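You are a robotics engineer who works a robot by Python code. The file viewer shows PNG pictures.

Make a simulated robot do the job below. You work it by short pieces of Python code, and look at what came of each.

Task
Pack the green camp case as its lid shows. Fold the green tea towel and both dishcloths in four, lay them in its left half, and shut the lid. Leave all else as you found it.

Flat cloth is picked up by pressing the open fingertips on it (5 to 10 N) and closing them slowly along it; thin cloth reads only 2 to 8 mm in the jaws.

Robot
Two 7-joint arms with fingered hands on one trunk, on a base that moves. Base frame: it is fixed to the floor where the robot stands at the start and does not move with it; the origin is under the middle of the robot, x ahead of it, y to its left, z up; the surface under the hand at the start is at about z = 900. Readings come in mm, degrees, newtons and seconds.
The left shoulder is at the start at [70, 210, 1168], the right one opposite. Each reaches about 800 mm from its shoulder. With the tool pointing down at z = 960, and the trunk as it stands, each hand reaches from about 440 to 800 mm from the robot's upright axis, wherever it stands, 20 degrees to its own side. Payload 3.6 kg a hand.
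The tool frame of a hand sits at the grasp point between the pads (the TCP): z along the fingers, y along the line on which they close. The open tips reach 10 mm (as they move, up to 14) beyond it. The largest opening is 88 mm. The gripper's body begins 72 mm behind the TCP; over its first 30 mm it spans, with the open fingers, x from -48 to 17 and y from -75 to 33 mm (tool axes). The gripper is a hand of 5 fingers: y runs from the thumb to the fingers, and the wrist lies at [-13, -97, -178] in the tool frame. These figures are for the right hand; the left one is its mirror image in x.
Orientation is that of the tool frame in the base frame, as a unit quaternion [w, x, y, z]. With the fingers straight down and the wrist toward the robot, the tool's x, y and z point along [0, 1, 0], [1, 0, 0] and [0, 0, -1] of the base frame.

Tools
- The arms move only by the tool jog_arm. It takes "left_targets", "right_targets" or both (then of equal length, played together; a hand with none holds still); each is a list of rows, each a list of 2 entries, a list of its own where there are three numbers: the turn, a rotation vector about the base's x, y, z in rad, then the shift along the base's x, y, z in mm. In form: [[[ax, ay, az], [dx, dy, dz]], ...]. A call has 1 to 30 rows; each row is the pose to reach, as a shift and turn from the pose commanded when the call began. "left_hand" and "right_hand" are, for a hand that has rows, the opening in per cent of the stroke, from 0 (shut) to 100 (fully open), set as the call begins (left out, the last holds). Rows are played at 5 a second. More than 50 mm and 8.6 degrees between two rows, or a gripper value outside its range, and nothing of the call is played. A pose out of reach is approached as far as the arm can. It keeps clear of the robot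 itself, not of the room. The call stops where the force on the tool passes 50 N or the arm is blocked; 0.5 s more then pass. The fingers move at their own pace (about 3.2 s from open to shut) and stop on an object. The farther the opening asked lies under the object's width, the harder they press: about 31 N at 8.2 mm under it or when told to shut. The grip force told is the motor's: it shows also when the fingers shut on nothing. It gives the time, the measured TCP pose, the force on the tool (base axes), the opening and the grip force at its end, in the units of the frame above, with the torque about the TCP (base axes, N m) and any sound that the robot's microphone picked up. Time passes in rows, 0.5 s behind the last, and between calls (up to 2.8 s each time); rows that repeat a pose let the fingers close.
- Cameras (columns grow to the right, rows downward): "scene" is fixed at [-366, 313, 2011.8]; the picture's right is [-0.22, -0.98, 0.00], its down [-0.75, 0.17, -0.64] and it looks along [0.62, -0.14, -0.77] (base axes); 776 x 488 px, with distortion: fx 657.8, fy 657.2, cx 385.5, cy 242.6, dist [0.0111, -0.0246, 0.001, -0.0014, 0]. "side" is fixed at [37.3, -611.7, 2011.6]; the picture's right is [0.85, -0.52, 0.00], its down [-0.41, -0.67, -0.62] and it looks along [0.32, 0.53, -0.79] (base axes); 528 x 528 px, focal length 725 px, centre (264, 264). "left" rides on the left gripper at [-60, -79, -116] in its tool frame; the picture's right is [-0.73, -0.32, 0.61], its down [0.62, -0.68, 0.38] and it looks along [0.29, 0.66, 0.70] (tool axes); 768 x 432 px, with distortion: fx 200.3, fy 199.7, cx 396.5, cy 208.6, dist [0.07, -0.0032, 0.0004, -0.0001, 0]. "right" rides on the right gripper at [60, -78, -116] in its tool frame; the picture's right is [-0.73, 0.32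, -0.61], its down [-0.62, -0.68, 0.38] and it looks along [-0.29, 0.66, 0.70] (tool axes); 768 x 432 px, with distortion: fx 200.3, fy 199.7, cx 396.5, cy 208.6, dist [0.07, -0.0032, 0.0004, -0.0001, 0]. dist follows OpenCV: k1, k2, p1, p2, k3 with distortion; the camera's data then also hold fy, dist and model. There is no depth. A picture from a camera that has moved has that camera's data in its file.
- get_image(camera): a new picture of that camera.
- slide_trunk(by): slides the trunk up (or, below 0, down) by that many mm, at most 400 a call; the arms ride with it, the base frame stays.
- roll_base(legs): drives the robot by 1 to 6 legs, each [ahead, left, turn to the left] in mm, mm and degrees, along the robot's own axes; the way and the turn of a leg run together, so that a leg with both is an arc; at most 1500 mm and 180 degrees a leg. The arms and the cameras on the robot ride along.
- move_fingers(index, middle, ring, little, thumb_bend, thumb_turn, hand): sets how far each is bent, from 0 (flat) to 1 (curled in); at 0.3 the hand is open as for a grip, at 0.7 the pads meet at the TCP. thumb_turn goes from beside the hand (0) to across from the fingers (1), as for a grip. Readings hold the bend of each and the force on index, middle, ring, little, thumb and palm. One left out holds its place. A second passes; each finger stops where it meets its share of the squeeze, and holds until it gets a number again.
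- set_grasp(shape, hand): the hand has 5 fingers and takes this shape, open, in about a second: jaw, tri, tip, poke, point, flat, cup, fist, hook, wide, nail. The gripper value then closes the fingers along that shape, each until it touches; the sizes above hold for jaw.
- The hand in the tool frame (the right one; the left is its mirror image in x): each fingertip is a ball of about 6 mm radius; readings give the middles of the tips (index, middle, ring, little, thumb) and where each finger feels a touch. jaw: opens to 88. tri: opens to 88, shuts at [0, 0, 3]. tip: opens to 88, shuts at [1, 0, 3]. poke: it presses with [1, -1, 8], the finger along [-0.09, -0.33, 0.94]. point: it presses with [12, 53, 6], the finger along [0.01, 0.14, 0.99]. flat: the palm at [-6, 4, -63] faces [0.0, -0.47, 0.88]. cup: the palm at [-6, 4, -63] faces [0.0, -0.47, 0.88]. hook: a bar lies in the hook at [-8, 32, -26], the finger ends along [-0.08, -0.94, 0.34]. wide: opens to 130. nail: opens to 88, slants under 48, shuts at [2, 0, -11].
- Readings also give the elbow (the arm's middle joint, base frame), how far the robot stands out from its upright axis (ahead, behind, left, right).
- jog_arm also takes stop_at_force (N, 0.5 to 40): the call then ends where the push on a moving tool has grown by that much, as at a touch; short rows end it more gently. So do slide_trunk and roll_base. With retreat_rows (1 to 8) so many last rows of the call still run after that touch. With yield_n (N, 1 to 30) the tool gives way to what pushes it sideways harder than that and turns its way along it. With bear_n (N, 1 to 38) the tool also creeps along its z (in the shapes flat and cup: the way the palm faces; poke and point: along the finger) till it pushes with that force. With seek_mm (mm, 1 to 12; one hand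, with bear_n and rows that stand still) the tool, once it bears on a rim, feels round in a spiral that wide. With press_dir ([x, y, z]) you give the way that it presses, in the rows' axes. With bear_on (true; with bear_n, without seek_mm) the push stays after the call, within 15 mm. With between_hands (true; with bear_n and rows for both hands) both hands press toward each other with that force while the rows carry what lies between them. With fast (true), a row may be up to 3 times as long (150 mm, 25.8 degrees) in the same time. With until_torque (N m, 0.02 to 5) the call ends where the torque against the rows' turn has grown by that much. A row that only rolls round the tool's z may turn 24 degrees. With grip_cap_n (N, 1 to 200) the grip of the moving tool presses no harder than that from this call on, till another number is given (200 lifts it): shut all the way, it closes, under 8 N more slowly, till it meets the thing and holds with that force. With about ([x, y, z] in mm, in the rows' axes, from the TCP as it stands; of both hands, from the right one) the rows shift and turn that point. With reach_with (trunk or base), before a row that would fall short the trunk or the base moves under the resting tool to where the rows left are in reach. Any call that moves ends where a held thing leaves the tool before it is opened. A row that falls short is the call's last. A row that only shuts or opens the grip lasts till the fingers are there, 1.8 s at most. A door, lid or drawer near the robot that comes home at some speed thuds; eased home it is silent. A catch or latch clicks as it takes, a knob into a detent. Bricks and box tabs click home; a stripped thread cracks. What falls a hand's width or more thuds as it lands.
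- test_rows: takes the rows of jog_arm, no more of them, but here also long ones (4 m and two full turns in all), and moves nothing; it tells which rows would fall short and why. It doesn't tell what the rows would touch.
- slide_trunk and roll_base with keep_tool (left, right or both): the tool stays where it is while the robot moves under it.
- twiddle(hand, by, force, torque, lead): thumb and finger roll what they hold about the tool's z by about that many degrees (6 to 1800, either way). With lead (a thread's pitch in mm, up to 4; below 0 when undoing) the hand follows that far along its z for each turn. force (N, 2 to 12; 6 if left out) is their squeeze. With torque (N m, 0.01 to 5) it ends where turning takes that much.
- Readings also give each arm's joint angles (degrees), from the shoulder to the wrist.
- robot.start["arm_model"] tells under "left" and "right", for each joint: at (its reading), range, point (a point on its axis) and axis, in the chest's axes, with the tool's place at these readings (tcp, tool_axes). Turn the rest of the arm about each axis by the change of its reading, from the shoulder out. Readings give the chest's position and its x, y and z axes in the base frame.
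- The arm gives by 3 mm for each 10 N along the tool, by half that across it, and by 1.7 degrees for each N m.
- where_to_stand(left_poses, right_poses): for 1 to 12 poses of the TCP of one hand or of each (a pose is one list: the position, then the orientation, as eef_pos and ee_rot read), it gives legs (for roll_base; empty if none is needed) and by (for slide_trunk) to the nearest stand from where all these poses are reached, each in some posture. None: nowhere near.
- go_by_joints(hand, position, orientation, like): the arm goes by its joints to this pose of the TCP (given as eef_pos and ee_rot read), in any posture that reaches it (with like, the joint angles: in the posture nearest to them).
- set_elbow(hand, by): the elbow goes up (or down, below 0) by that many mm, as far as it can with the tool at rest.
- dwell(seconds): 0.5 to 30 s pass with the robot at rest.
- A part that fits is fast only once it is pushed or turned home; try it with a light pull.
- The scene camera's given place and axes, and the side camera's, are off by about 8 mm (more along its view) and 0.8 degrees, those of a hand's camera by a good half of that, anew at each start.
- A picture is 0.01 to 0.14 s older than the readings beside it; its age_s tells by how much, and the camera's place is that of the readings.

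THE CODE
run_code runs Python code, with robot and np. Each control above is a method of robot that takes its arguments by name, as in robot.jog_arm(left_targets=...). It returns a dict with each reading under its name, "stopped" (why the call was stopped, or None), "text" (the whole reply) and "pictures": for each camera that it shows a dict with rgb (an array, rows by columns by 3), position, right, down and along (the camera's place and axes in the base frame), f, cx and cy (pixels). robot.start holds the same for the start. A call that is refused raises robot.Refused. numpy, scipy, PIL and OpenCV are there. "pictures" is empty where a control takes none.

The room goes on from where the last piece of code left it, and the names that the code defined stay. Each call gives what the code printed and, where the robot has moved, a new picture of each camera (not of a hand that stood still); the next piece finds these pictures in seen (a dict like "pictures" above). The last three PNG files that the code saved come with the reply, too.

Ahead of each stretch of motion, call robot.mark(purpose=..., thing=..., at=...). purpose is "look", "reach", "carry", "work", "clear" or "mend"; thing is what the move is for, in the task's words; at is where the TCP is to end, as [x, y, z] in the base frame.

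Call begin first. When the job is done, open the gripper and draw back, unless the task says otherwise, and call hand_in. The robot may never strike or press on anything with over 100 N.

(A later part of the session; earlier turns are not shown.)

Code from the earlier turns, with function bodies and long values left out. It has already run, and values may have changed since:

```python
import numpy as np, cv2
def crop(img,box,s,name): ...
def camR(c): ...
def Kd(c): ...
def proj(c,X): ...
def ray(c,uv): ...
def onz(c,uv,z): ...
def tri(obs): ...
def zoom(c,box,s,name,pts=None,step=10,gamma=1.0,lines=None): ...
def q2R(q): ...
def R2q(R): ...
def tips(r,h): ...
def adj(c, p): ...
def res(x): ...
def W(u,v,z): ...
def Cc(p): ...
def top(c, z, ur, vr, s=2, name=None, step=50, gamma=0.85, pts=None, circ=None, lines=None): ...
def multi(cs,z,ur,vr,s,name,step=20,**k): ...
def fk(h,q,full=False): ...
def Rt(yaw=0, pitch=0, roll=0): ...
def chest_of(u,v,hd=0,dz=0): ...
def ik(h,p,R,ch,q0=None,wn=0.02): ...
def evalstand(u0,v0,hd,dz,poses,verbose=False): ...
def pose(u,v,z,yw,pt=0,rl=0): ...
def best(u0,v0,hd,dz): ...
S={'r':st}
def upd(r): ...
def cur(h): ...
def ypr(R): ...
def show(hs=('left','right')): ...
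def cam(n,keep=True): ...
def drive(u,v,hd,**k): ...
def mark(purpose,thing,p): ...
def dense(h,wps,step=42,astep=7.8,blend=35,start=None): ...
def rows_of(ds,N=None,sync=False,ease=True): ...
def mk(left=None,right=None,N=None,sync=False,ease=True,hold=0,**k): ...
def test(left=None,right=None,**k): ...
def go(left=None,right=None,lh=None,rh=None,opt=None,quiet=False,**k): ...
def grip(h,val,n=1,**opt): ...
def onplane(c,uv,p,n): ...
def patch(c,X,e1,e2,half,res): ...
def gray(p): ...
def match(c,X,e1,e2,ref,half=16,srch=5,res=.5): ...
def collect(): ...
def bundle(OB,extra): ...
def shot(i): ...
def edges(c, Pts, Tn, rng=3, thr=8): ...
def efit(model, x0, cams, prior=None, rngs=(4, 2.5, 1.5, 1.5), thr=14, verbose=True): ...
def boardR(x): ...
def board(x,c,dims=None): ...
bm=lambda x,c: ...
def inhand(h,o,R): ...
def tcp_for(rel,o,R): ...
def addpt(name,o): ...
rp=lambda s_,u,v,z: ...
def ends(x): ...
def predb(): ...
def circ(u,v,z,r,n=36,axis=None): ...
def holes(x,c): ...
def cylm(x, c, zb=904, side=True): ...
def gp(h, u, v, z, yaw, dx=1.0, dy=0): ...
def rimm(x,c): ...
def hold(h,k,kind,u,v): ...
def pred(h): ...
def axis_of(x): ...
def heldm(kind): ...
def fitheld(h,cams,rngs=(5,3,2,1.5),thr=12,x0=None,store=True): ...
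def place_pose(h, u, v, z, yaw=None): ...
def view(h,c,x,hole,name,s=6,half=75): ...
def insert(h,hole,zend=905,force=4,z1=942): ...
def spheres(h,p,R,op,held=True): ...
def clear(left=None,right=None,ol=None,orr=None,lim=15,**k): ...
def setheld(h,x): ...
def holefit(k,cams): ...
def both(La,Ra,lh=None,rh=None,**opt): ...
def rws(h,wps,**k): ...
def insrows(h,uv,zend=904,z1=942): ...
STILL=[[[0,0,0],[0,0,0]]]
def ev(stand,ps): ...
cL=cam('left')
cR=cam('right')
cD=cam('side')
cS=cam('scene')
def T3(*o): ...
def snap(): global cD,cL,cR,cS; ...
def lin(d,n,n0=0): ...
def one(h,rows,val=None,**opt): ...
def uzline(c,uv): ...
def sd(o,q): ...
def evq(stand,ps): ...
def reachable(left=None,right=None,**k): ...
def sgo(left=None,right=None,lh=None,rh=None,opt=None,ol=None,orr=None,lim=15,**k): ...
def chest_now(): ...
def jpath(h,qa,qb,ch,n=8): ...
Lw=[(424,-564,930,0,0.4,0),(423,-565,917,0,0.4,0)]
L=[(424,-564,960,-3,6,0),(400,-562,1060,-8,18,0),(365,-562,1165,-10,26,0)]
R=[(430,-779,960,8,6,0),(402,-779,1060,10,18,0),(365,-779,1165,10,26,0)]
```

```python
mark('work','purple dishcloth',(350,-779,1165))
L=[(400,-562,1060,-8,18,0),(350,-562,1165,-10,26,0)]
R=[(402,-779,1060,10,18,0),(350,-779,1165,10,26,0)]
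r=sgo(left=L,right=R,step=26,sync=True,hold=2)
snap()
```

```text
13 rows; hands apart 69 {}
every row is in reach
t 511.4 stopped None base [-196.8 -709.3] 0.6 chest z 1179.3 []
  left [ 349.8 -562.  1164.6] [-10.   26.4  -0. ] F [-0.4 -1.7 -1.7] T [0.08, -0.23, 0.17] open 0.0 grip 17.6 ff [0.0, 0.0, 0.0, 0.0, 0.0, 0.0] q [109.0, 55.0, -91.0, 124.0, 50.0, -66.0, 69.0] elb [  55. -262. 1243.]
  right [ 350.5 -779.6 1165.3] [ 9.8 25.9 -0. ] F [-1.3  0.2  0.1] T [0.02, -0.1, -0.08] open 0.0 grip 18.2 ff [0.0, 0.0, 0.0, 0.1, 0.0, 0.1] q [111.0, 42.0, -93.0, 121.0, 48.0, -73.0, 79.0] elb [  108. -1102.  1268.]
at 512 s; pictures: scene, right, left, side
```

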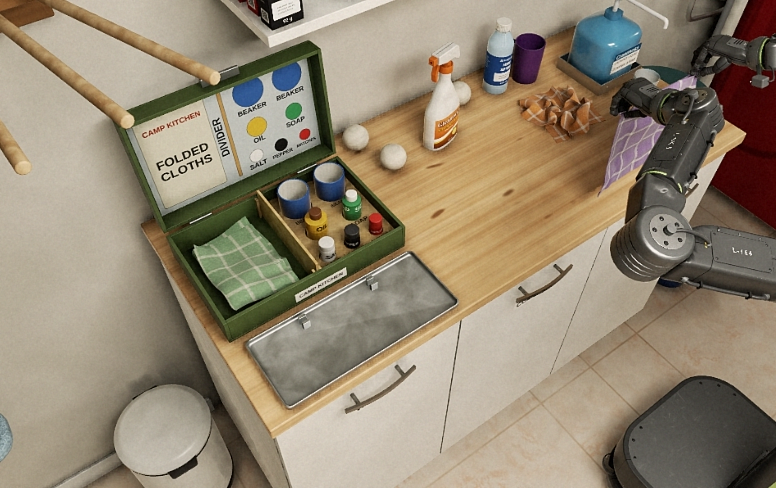

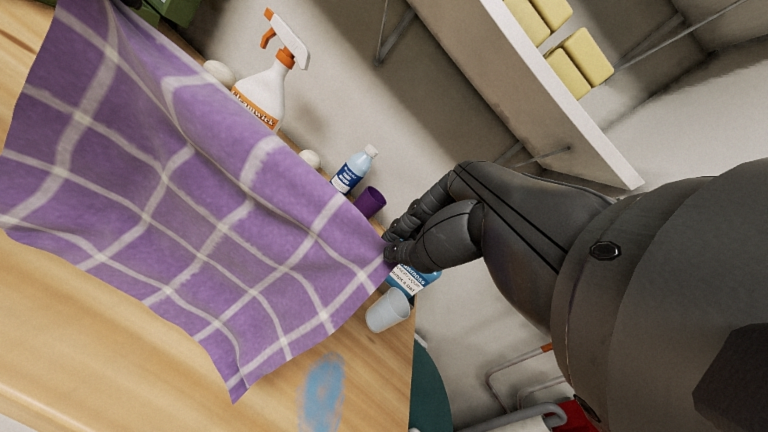

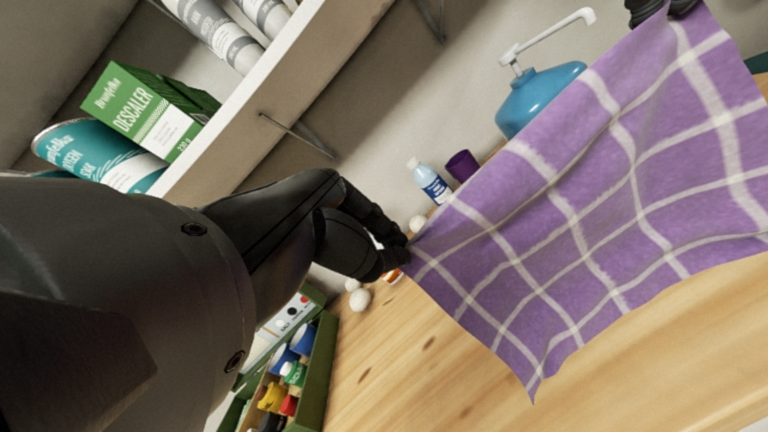

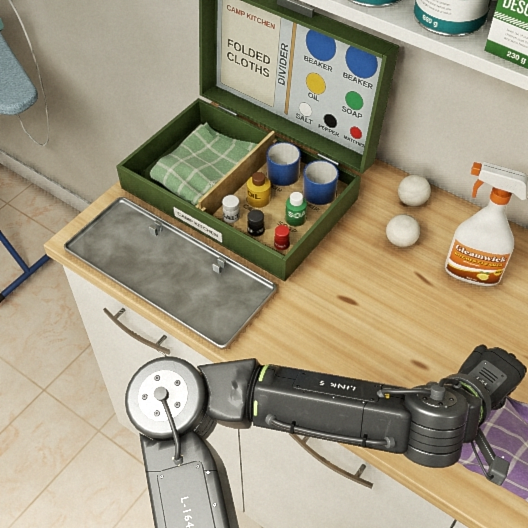

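```python
T3((cL,(533,405)),(cS,(598,196))); T3((cR,(234,404)),(cL,(768,250))) 
mark('work','purple dishcloth',(474,-779,978))
L=[(326,-562,1140,-12,26,0),(345,-562,1108,-10,24,0),(420,-562,1038,-6,20,0),(474,-562,978,-5,22,0)]
R=[(326,-779,1140,12,26,0),(345,-779,1108,10,24,0),(420,-779,1038,6,20,0),(474,-779,978,5,22,0)]
r=sgo(left=L,right=R,step=18,sync=True,blend=12)
snap()
multi([cL,cR,cS],904,(260,520),(-840,-500),1.5,'/tmp/top.png',20)
```

```text
[ 325.3 -537.2  949.2] [1.3, 0.3]
[ 345.  -797.6  893.5] [7.5, 11.5]
16 rows; hands apart 74 {}
every row is in reach
t 516.0 stopped None base [-196.8 -709.3] 0.6 chest z 1179.6 []
  left [ 473.8 -563.4  978.4] [-4.7 21.9 -0.2] F [-0.4 -1.6 -0.6] T [0.13, -0.11, 0.18] open 0.0 grip 17.8 ff [0.0, 0.0, 0.0, 0.0, 0.0, 0.0] q [87.0, 40.0, -99.0, 93.0, 29.0, -50.0, 77.0] elb [ 123. -324. 1163.]
  right [ 473.7 -778.6  978. ] [ 5.2 22.2  0.1] F [-0.3 -1.1  0.5] T [0.1, 0.01, 0.1] open 0.0 grip 18.2 ff [0.0, 0.0, 0.0, 0.0, 0.0, 0.1] q [91.0, 29.0, -104.0, 91.0, 28.0, -55.0, 86.0] elb [  157. -1043.  1177.]
at 516 s; pictures: scene, right, left, side, top.png
```

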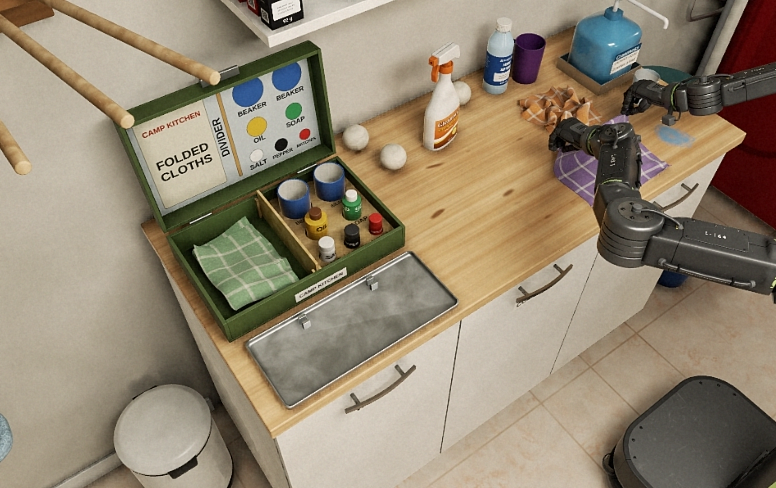

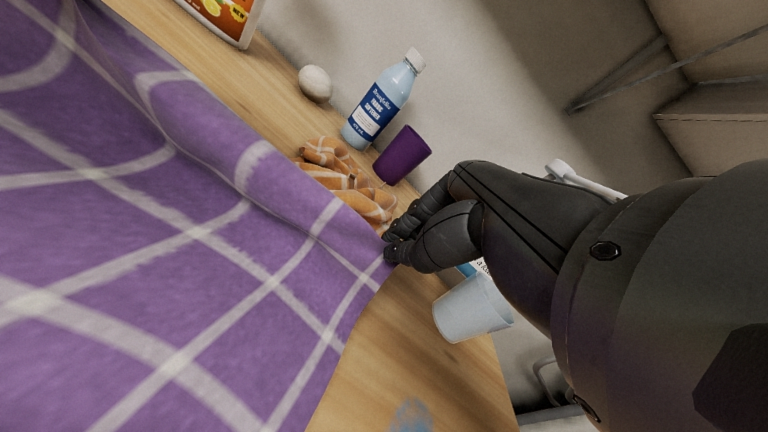

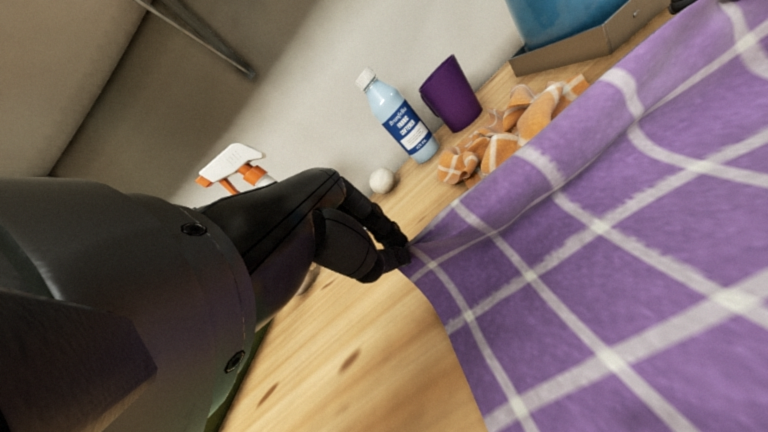

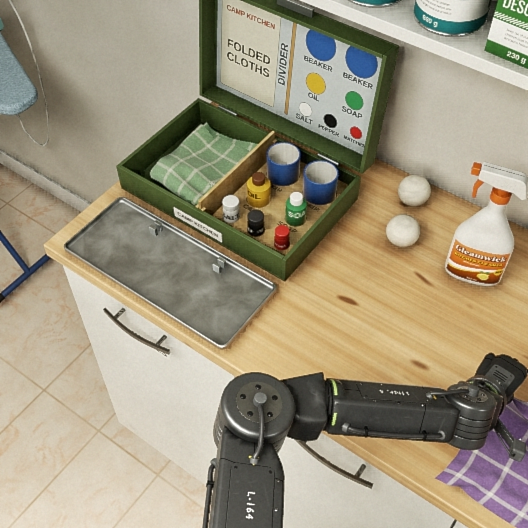

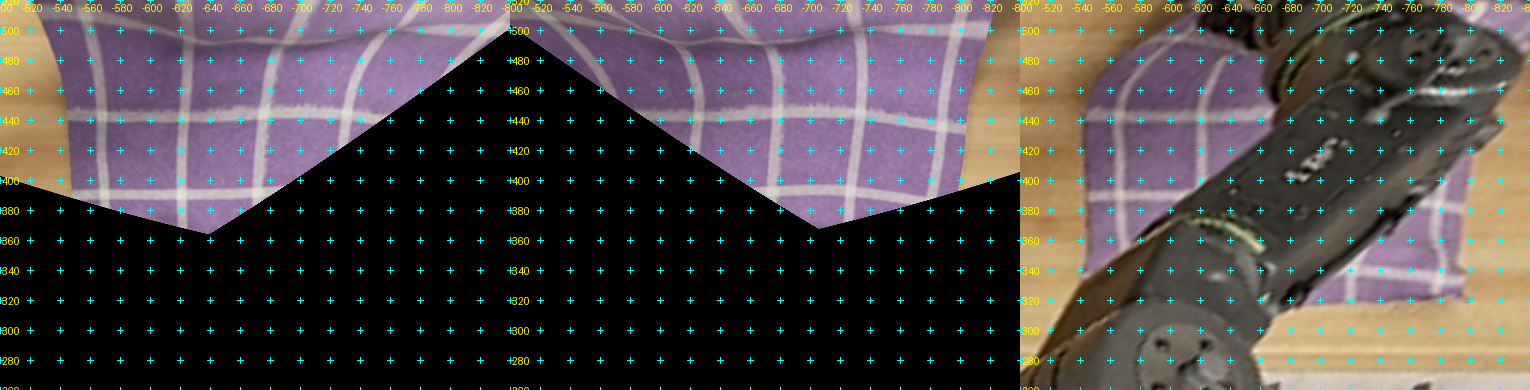

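```python
snap()
show()
print(cur('left'),cur('right'))
import inspect
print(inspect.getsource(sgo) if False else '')
multi([cS,cD],903,(260,760),(-900,-480),2,'m.png',step=50)
```

```text
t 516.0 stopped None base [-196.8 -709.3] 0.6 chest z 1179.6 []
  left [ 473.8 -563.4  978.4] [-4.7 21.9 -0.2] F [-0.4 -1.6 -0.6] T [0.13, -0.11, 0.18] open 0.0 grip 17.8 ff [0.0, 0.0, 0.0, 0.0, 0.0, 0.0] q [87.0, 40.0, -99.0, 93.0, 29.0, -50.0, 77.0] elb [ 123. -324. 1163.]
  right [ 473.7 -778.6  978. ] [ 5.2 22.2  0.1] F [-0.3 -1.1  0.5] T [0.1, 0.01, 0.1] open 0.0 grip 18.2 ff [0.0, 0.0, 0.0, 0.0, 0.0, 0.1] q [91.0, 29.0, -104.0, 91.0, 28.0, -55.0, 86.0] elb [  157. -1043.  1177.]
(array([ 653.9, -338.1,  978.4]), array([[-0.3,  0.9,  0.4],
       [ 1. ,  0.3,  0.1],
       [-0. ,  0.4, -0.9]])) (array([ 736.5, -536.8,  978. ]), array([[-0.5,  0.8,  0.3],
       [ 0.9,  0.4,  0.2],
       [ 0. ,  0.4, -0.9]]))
at 516 s; pictures: m.png
```

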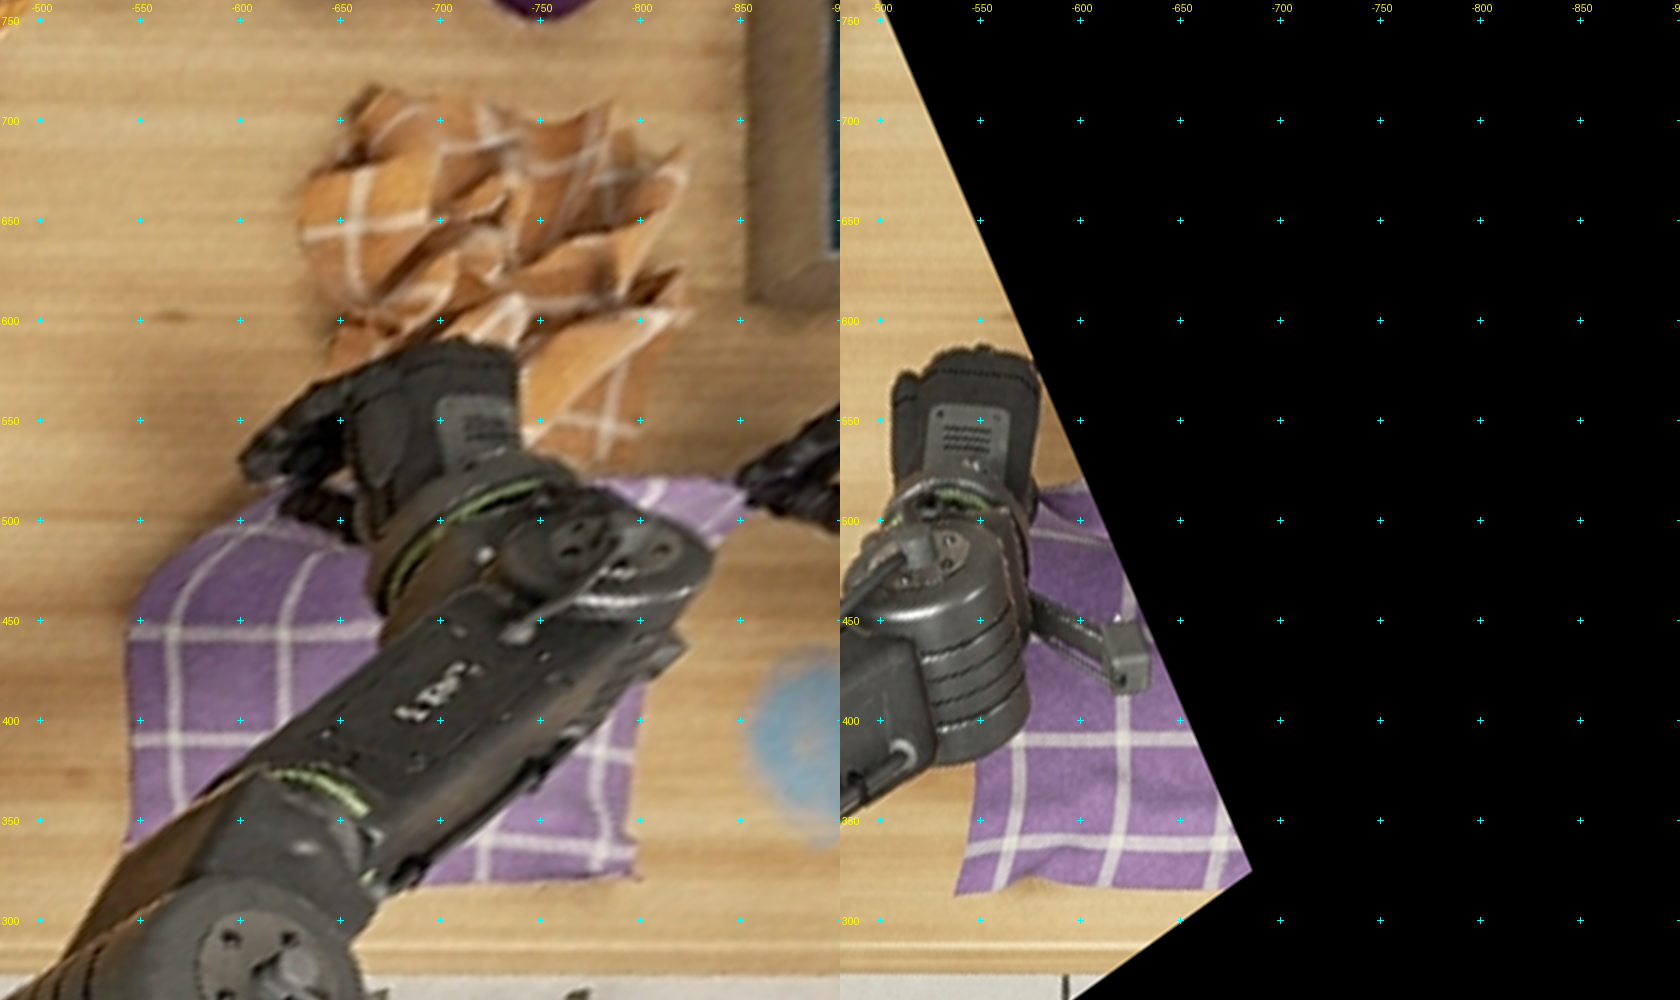

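```python
from PIL import Image
a=np.vstack([cL['rgb'],cR['rgb']])
Image.fromarray(a).resize((1536,1728),Image.LANCZOS).save('h.png')
Image.fromarray(np.array(cS['rgb'])).resize((1552,976),Image.LANCZOS).save('s.png')
print(Cc(tips(S['r'],'left')));print(Cc(tips(S['r'],'right')))
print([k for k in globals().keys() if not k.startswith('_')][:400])
```

```text
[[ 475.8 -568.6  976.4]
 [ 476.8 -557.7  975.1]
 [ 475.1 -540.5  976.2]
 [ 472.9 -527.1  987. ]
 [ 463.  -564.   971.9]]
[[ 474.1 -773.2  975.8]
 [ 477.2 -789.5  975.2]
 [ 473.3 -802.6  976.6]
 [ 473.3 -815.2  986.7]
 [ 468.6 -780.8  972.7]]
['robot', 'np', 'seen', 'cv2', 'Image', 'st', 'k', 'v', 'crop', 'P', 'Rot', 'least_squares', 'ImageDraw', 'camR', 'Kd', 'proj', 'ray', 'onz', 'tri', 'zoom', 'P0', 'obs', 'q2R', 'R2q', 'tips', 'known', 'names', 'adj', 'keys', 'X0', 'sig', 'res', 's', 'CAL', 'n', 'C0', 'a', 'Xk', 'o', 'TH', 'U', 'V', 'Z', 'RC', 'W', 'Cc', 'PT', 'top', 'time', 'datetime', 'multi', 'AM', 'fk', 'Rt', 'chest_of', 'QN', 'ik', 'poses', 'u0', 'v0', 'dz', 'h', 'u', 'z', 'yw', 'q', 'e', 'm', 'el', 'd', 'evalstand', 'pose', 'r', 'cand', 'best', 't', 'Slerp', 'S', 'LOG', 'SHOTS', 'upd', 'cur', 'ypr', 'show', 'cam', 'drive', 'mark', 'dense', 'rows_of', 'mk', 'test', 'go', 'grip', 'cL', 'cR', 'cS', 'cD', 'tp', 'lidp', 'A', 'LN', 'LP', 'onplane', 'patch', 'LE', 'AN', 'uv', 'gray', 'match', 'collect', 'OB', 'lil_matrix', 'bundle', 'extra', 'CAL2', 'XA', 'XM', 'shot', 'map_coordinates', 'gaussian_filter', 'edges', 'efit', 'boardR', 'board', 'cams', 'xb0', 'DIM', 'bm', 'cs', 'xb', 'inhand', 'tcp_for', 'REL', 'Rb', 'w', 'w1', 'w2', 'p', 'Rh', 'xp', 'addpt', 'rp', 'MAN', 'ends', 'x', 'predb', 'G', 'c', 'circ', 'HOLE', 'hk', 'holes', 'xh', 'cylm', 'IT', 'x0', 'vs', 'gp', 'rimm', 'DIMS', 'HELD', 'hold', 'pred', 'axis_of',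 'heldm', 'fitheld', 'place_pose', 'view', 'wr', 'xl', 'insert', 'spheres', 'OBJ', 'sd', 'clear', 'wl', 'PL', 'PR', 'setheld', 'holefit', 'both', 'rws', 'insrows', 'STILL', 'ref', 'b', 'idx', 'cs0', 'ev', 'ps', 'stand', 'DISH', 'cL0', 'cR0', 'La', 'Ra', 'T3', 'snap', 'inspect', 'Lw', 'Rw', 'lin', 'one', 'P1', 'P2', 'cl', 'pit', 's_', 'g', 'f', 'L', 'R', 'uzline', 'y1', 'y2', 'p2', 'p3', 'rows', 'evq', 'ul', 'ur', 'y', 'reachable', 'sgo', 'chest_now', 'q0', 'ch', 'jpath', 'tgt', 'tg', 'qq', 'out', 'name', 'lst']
at 516 s; pictures: h.png, s.png
```

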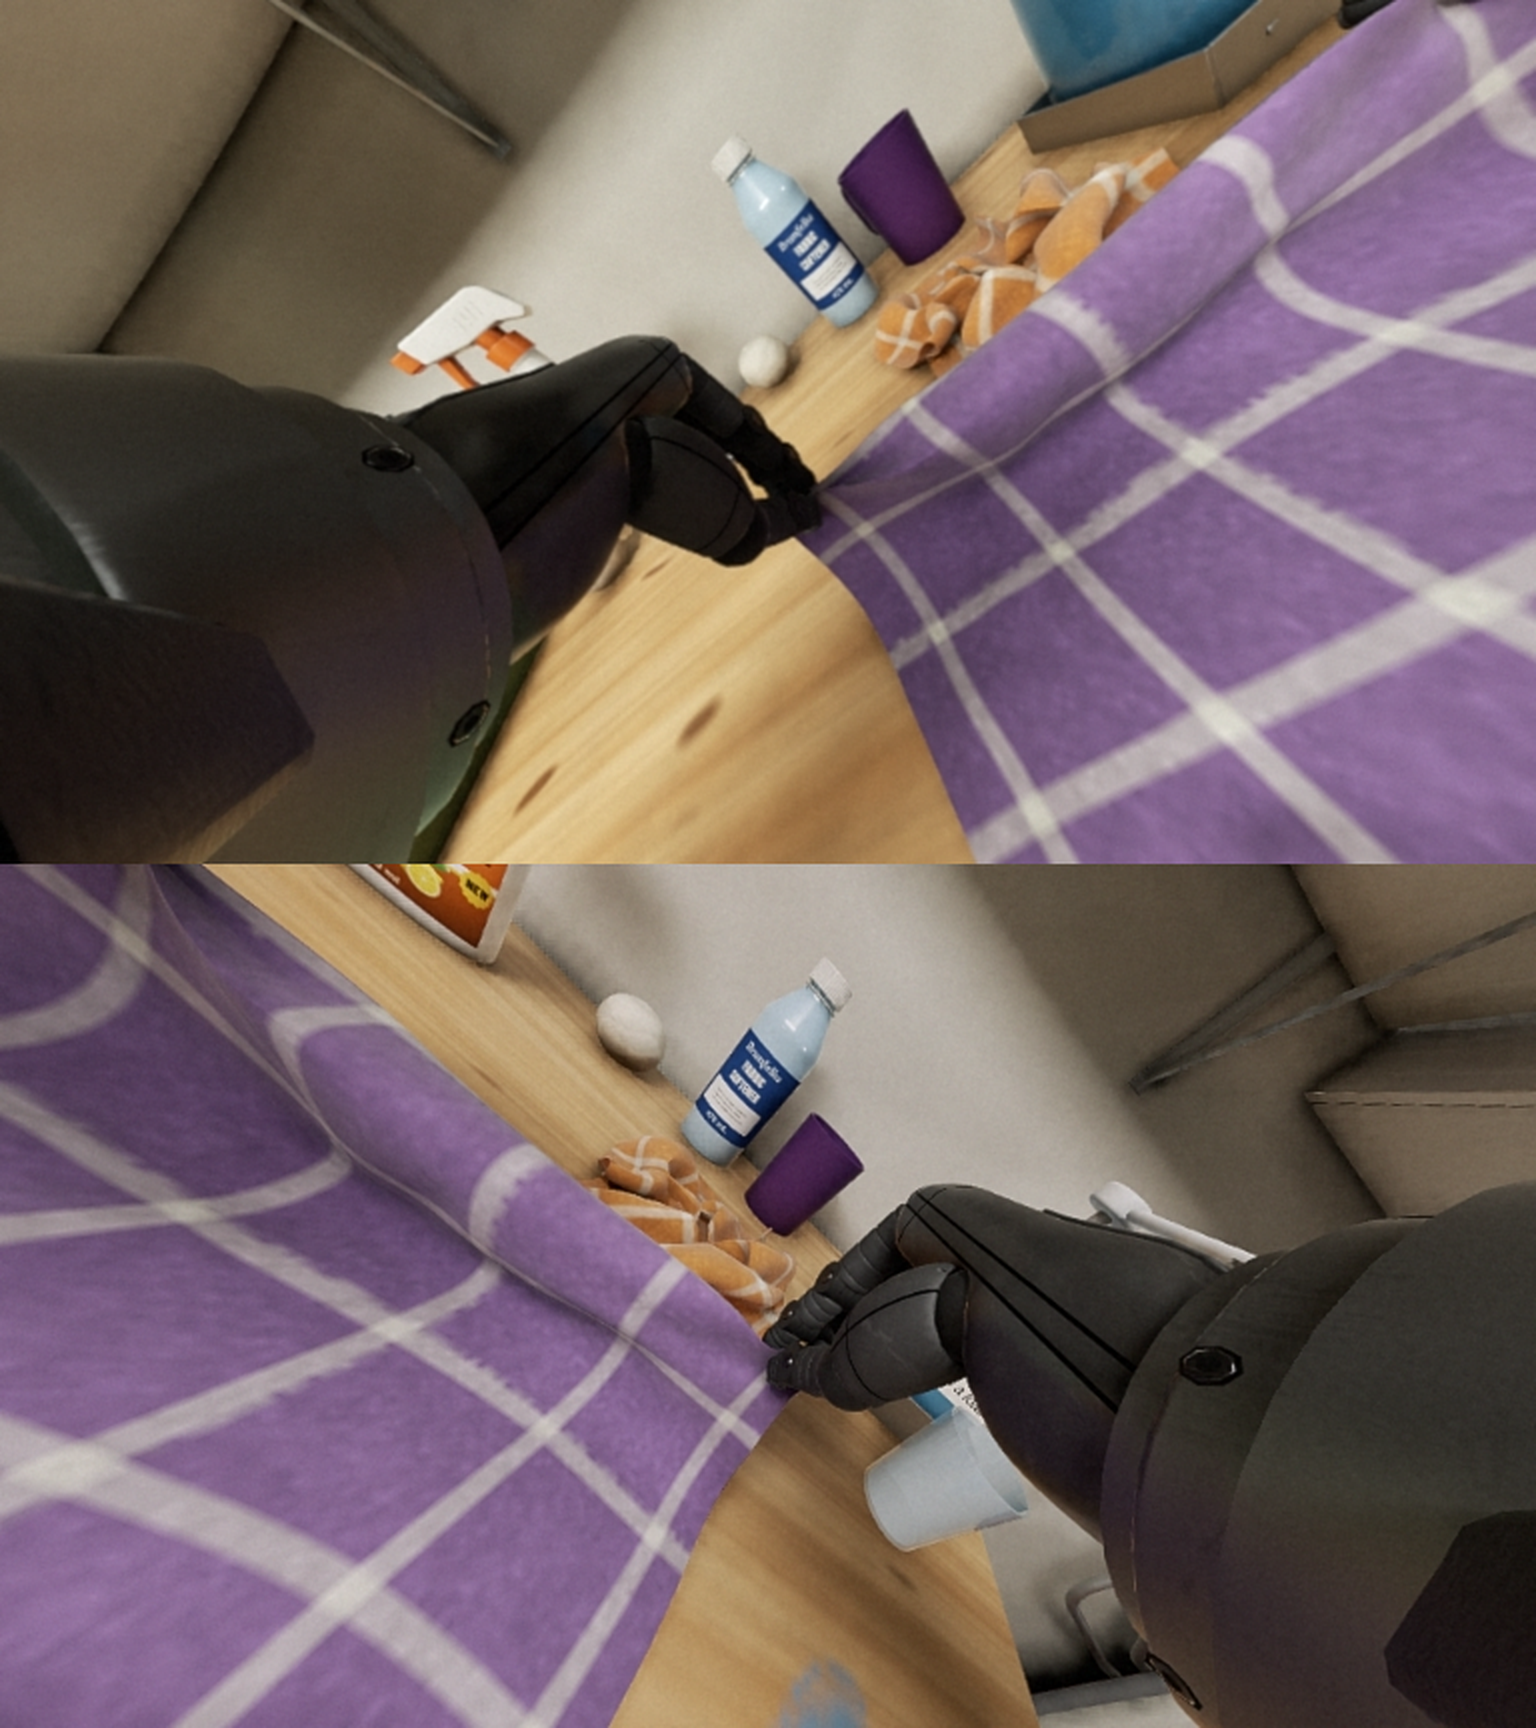

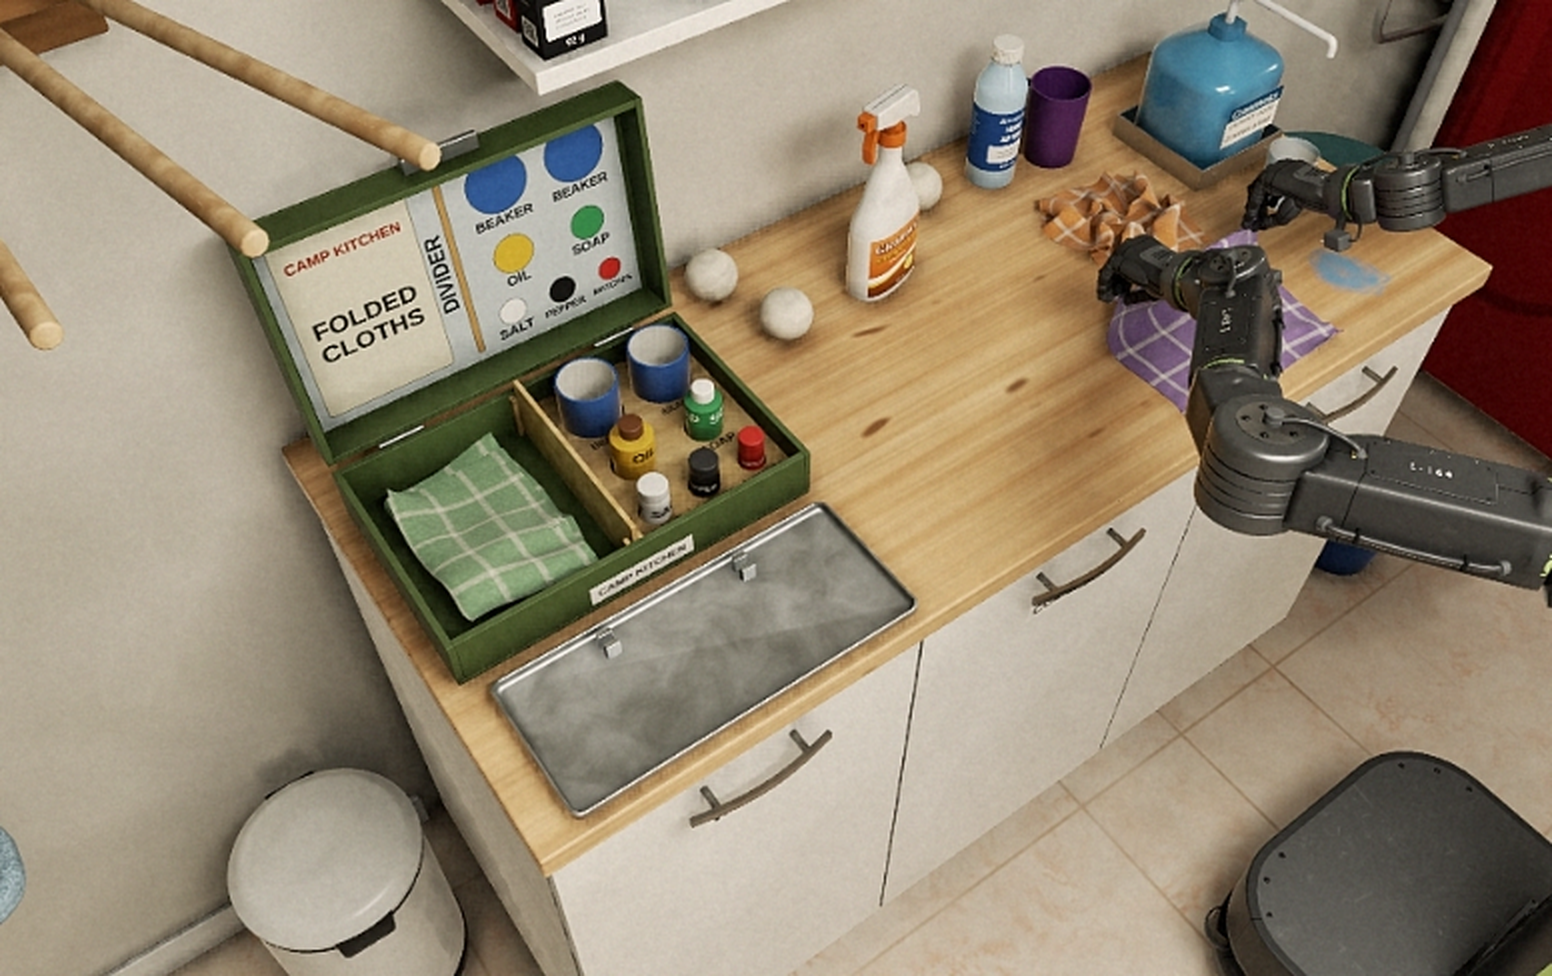

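```python
mark('work','purple dishcloth',(385,-563,938))
sgo(left=[(452,-563.4,966,-5,24,0),(412,-563.4,954,-6,28,0),(385,-563.4,938,-7,30,0)],
    right=[(452,-778.6,966,5,24,0),(412,-778.6,954,6,28,0),(385,-778.6,938,7,30,0)],step=10,sync=True)
snap();show()
a=np.vstack([cL['rgb'],cR['rgb']])
Image.fromarray(a).resize((1536,1728),Image.LANCZOS).save('h.png')
multi([cS,cD],903,(260,560),(-860,-480),2,'m.png',step=50)
multi([cL,cR],903,(260,560),(-860,-480),2,'m2.png',step=50)
```

```text
12 rows; hands apart 73 {}
every row is in reach
t 518.8 stopped None base [-196.8 -709.3] 0.6 chest z 1180.2 []
  left [ 385.2 -562.5  937.8] [-7.1 30.  -0. ] F [ 0.2 -1.9 -1.5] T [0.13, -0.16, 0.24] open 0.0 grip 18.1 ff [0.0, 0.0, 0.0, 0.1, 0.0, 0.1] q [76.0, 50.0, -99.0, 115.0, 1.0, -58.0, 92.0] elb [  78. -281. 1122.]
  right [ 384.9 -778.9  937.5] [ 6.9 29.7 -0.1] F [-1.1 -0.6  0.6] T [0.06, -0.04, 0.02] open 0.0 grip 17.8 ff [0.0, 0.0, 0.0, 0.0, 0.1, 0.0] q [83.0, 37.0, -107.0, 113.0, 4.0, -68.0, 100.0] elb [  136. -1079.  1139.]
t 518.8 stopped None base [-196.8 -709.3] 0.6 chest z 1180.2 []
  left [ 385.2 -562.5  937.8] [-7.1 30.  -0. ] F [ 0.2 -1.9 -1.5] T [0.13, -0.16, 0.24] open 0.0 grip 18.1 ff [0.0, 0.0, 0.0, 0.1, 0.0, 0.1] q [76.0, 50.0, -99.0, 115.0, 1.0, -58.0, 92.0] elb [  78. -281. 1122.]
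  right [ 384.9 -778.9  937.5] [ 6.9 29.7 -0.1] F [-1.1 -0.6  0.6] T [0.06, -0.04, 0.02] open 0.0 grip 17.8 ff [0.0, 0.0, 0.0, 0.0, 0.1, 0.0] q [83.0, 37.0, -107.0, 113.0, 4.0, -68.0, 100.0] elb [  136. -1079.  1139.]
at 519 s; pictures: scene, right, left, side, h.png, m.png, m2.png
```

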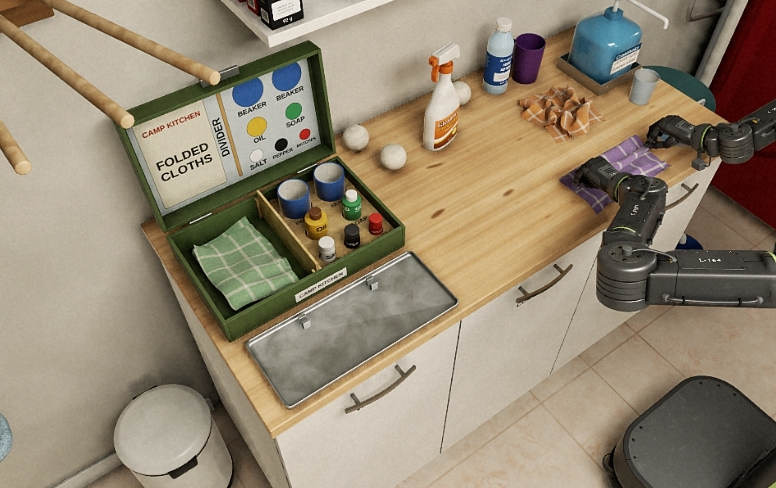

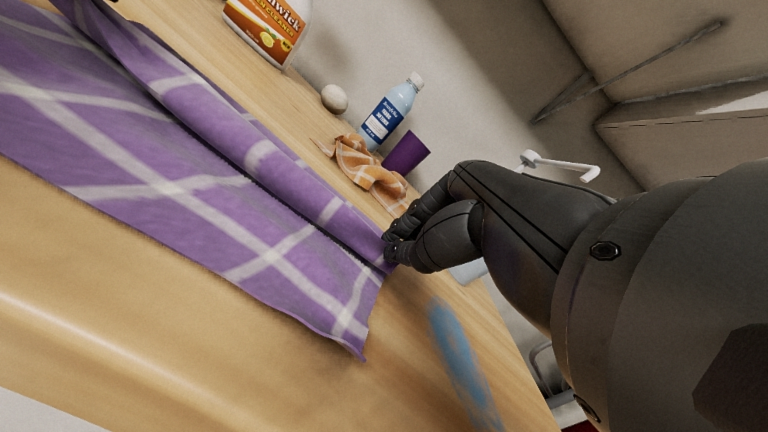

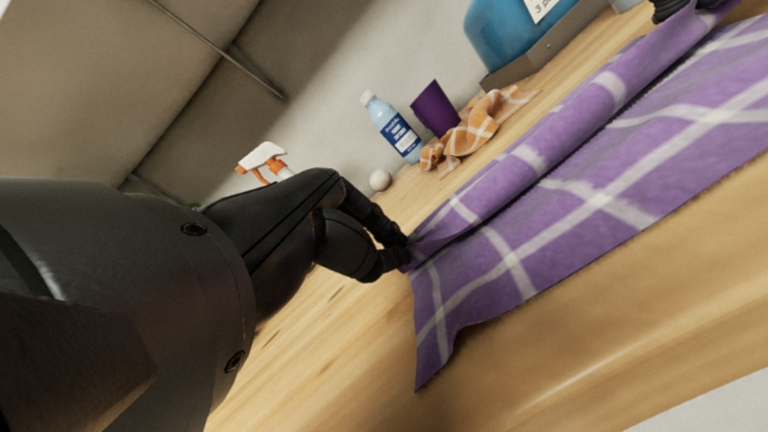

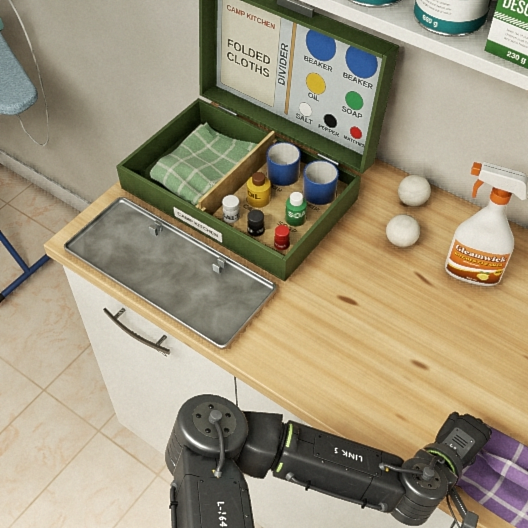

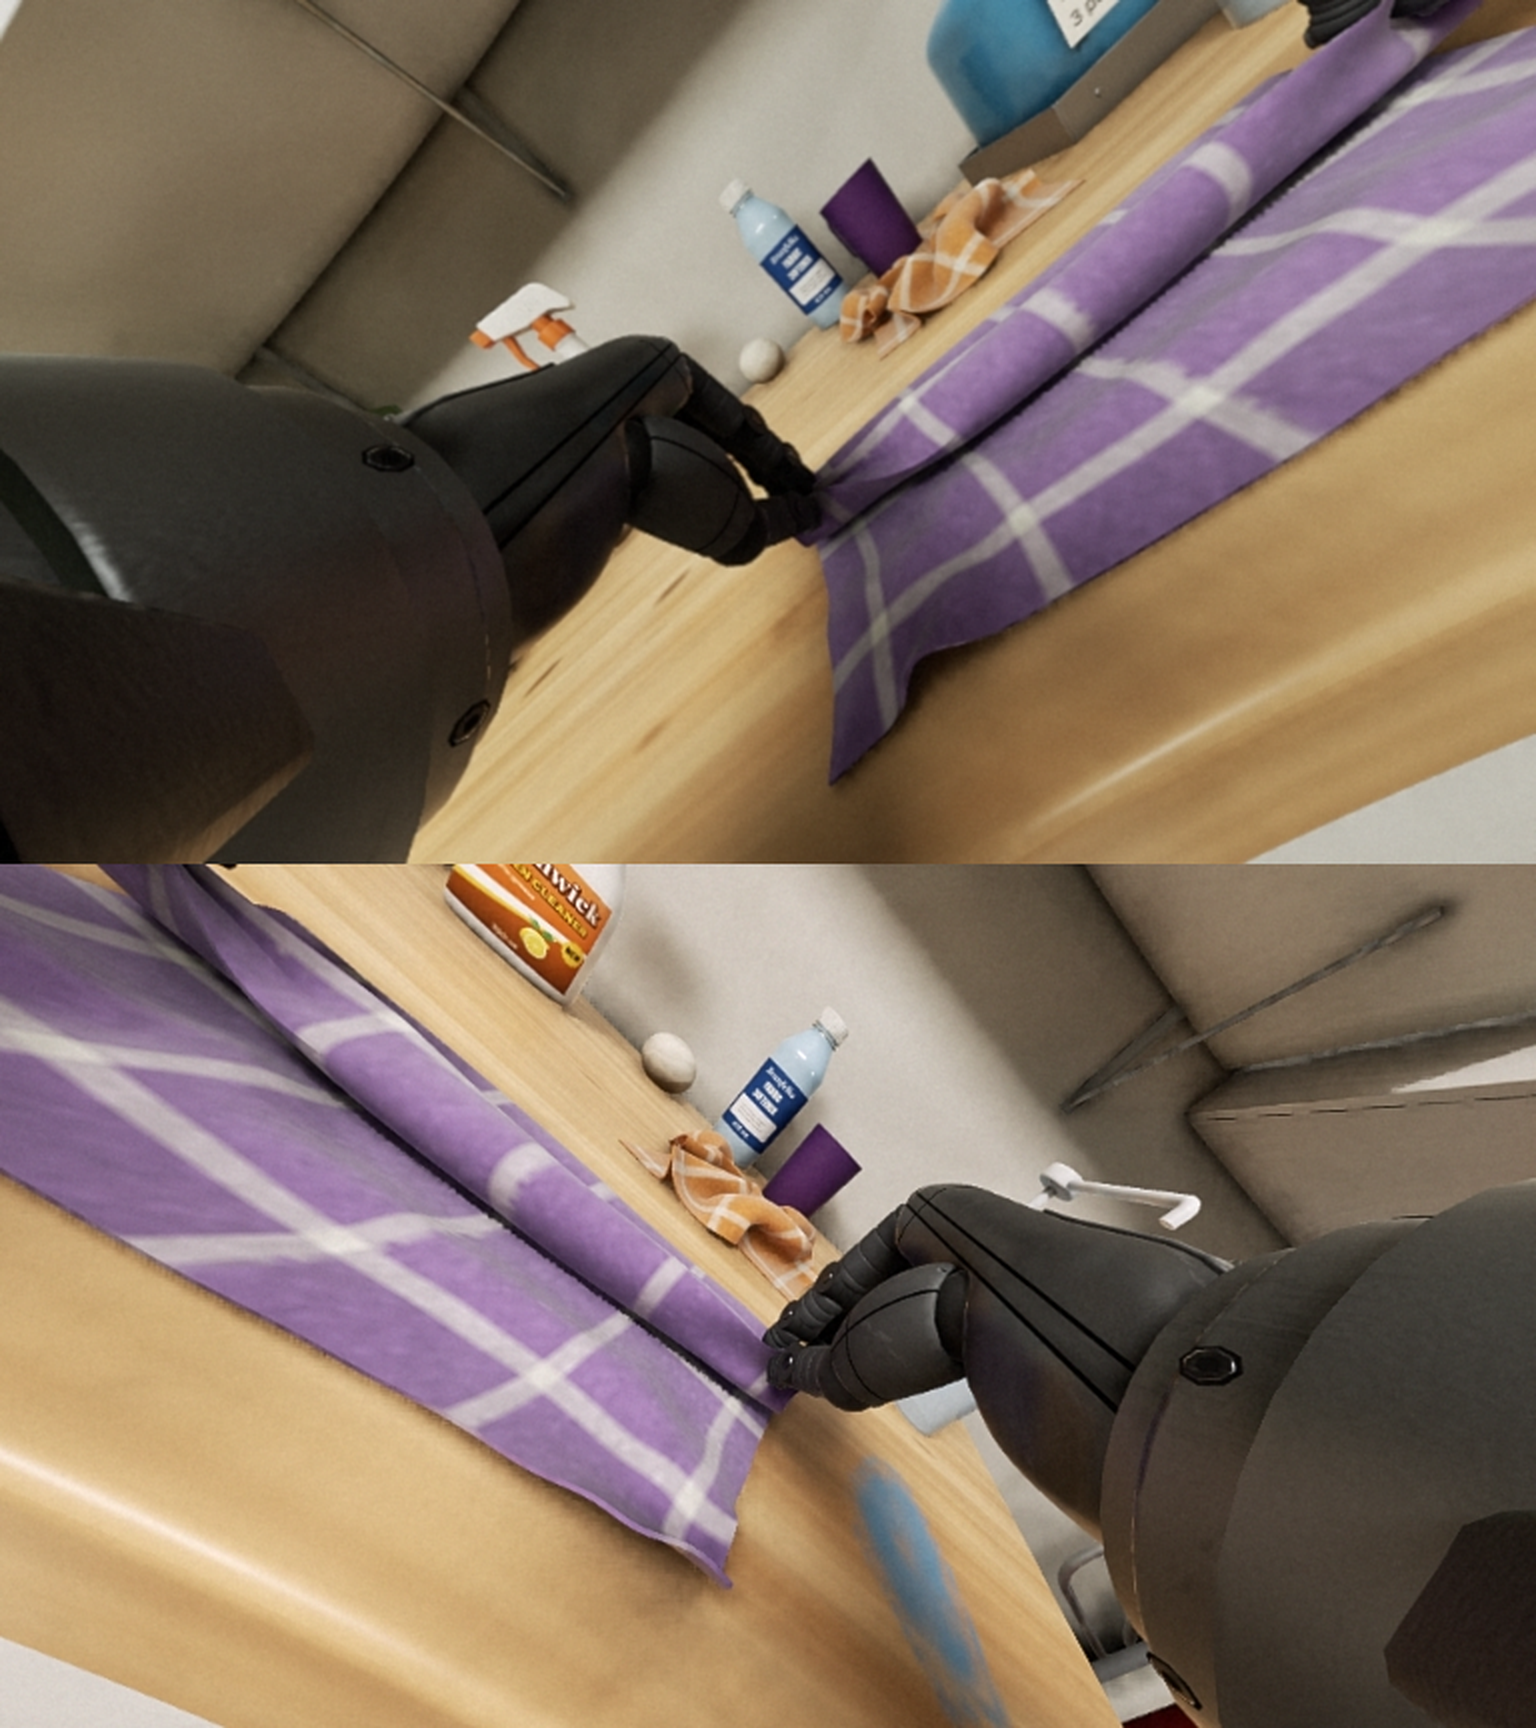

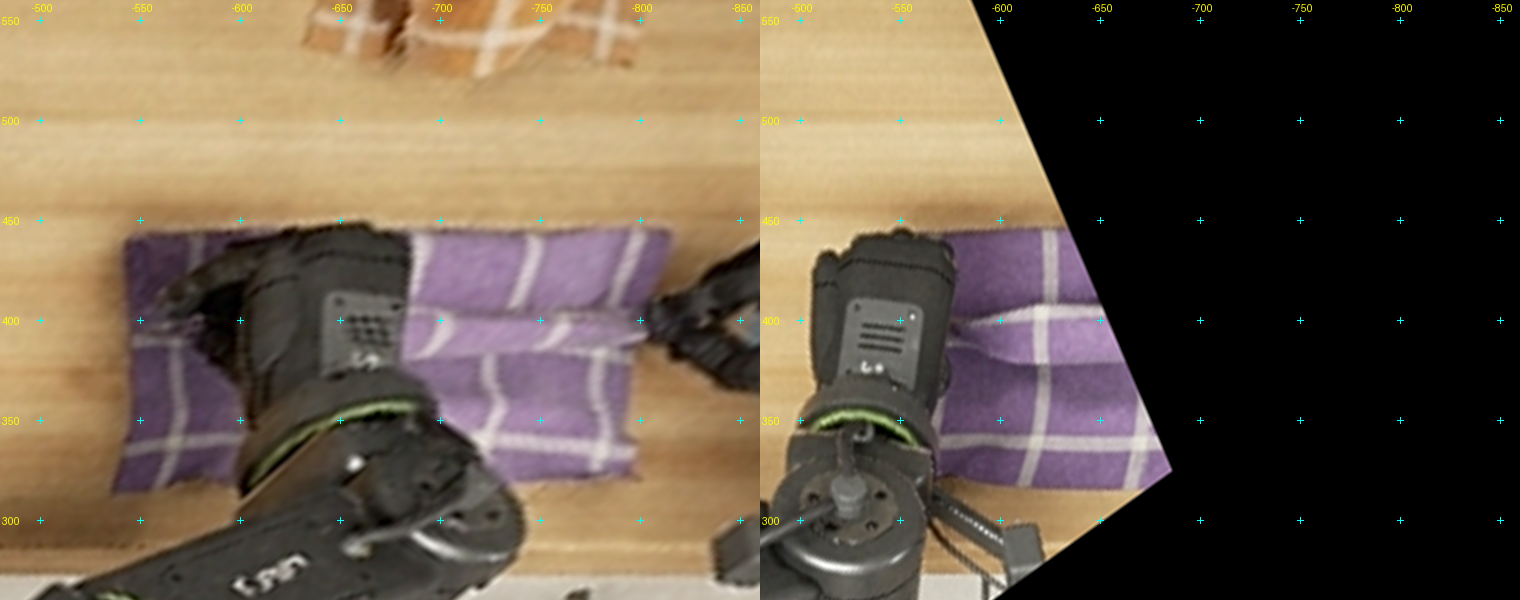

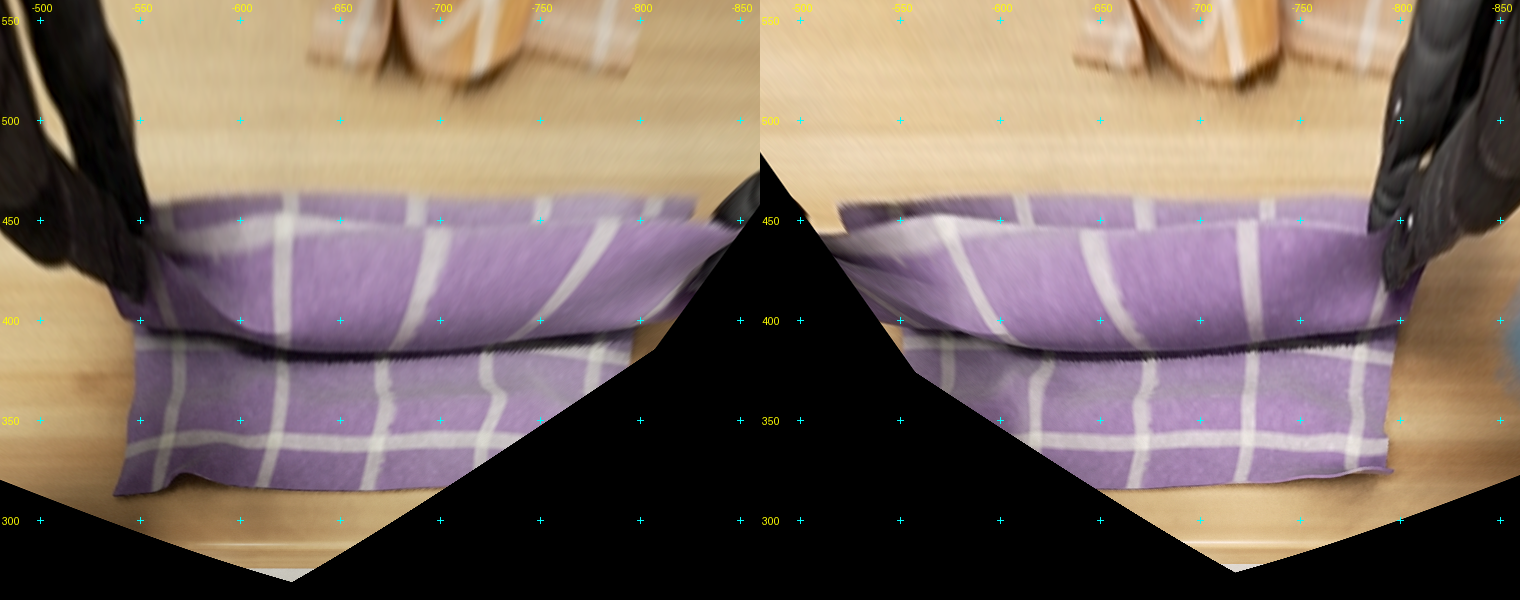

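```python
mark('work','purple dishcloth',(368,-563,931))
sgo(left=[(368,-562.5,931,-8,33,0)],right=[(368,-777.5,931,8,33,0)],step=7,sync=True)
mark('clear','purple dishcloth',(368,-563,931))
both(STILL*5,STILL*5,lh=43,rh=43)
snap();show()
a=np.vstack([cL['rgb'],cR['rgb']])
Image.fromarray(a).resize((1536,1728),Image.LANCZOS).save('h.png')
multi([cS,cD],903,(260,560),(-860,-480),2,'m.png',step=50)
```

```text
5 rows; hands apart 85 {}
every row is in reach
t 520.2 stopped None base [-196.8 -709.3] 0.6 chest z 1180.2 []
  left [ 368.2 -562.6  930.9] [-8.2 33.   0.3] F [ 0.  -2.3 -1.4] T [0.13, -0.17, 0.29] open 0.0 grip 17.8 ff [0.0, 0.1, 0.0, 0.0, 0.0, 0.0] q [72.0, 52.0, -99.0, 119.0, -6.0, -59.0, 95.0] elb [  68. -274. 1112.]
  right [ 368.2 -778.   931.3] [ 7.8 33.4  0.1] F [-1.1  0.   0.3] T [0.02, -0.05, -0.06] open 0.0 grip 18.1 ff [0.0, 0.0, 0.1, 0.0, 0.0, 0.1] q [80.0, 38.0, -108.0, 116.0, -4.0, -71.0, 103.0] elb [  129. -1085.  1125.]
t 522.2 stopped None base [-196.8 -709.3] 0.6 chest z 1180.2 []
  left [ 367.9 -562.6  931.2] [-8.2 33.   0.3] F [-0.3 -1.9 -1.5] T [0.12, -0.2, 0.27] open 37.8 grip 0.1 ff [0.0, 0.0, 0.0, 0.0, 0.0, 0.0] q [72.0, 52.0, -99.0, 119.0, -6.0, -59.0, 95.0] elb [  67. -274. 1112.]
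  right [ 368.1 -777.8  931.2] [ 7.8 33.3  0.1] F [-0.9 -0.9  0.4] T [0.08, -0.03, 0.03] open 38.2 grip 0.1 ff [0.0, 0.0, 0.0, 0.0, 0.0, 0.1] q [80.0, 38.0, -108.0, 116.0, -4.0, -71.0, 103.0] elb [  129. -1084.  1125.]
t 522.2 stopped None base [-196.8 -709.3] 0.6 chest z 1180.2 []
  left [ 367.9 -562.6  931.2] [-8.2 33.   0.3] F [-0.3 -1.9 -1.5] T [0.12, -0.2, 0.27] open 37.8 grip 0.1 ff [0.0, 0.0, 0.0, 0.0, 0.0, 0.0] q [72.0, 52.0, -99.0, 119.0, -6.0, -59.0, 95.0] elb [  67. -274. 1112.]
  right [ 368.1 -777.8  931.2] [ 7.8 33.3  0.1] F [-0.9 -0.9  0.4] T [0.08, -0.03, 0.03] open 38.2 grip 0.1 ff [0.0, 0.0, 0.0, 0.0, 0.0, 0.1] q [80.0, 38.0, -108.0, 116.0, -4.0, -71.0, 103.0] elb [  129. -1084.  1125.]
at 522 s; pictures: scene, right, left, side, h.png, m.png
```

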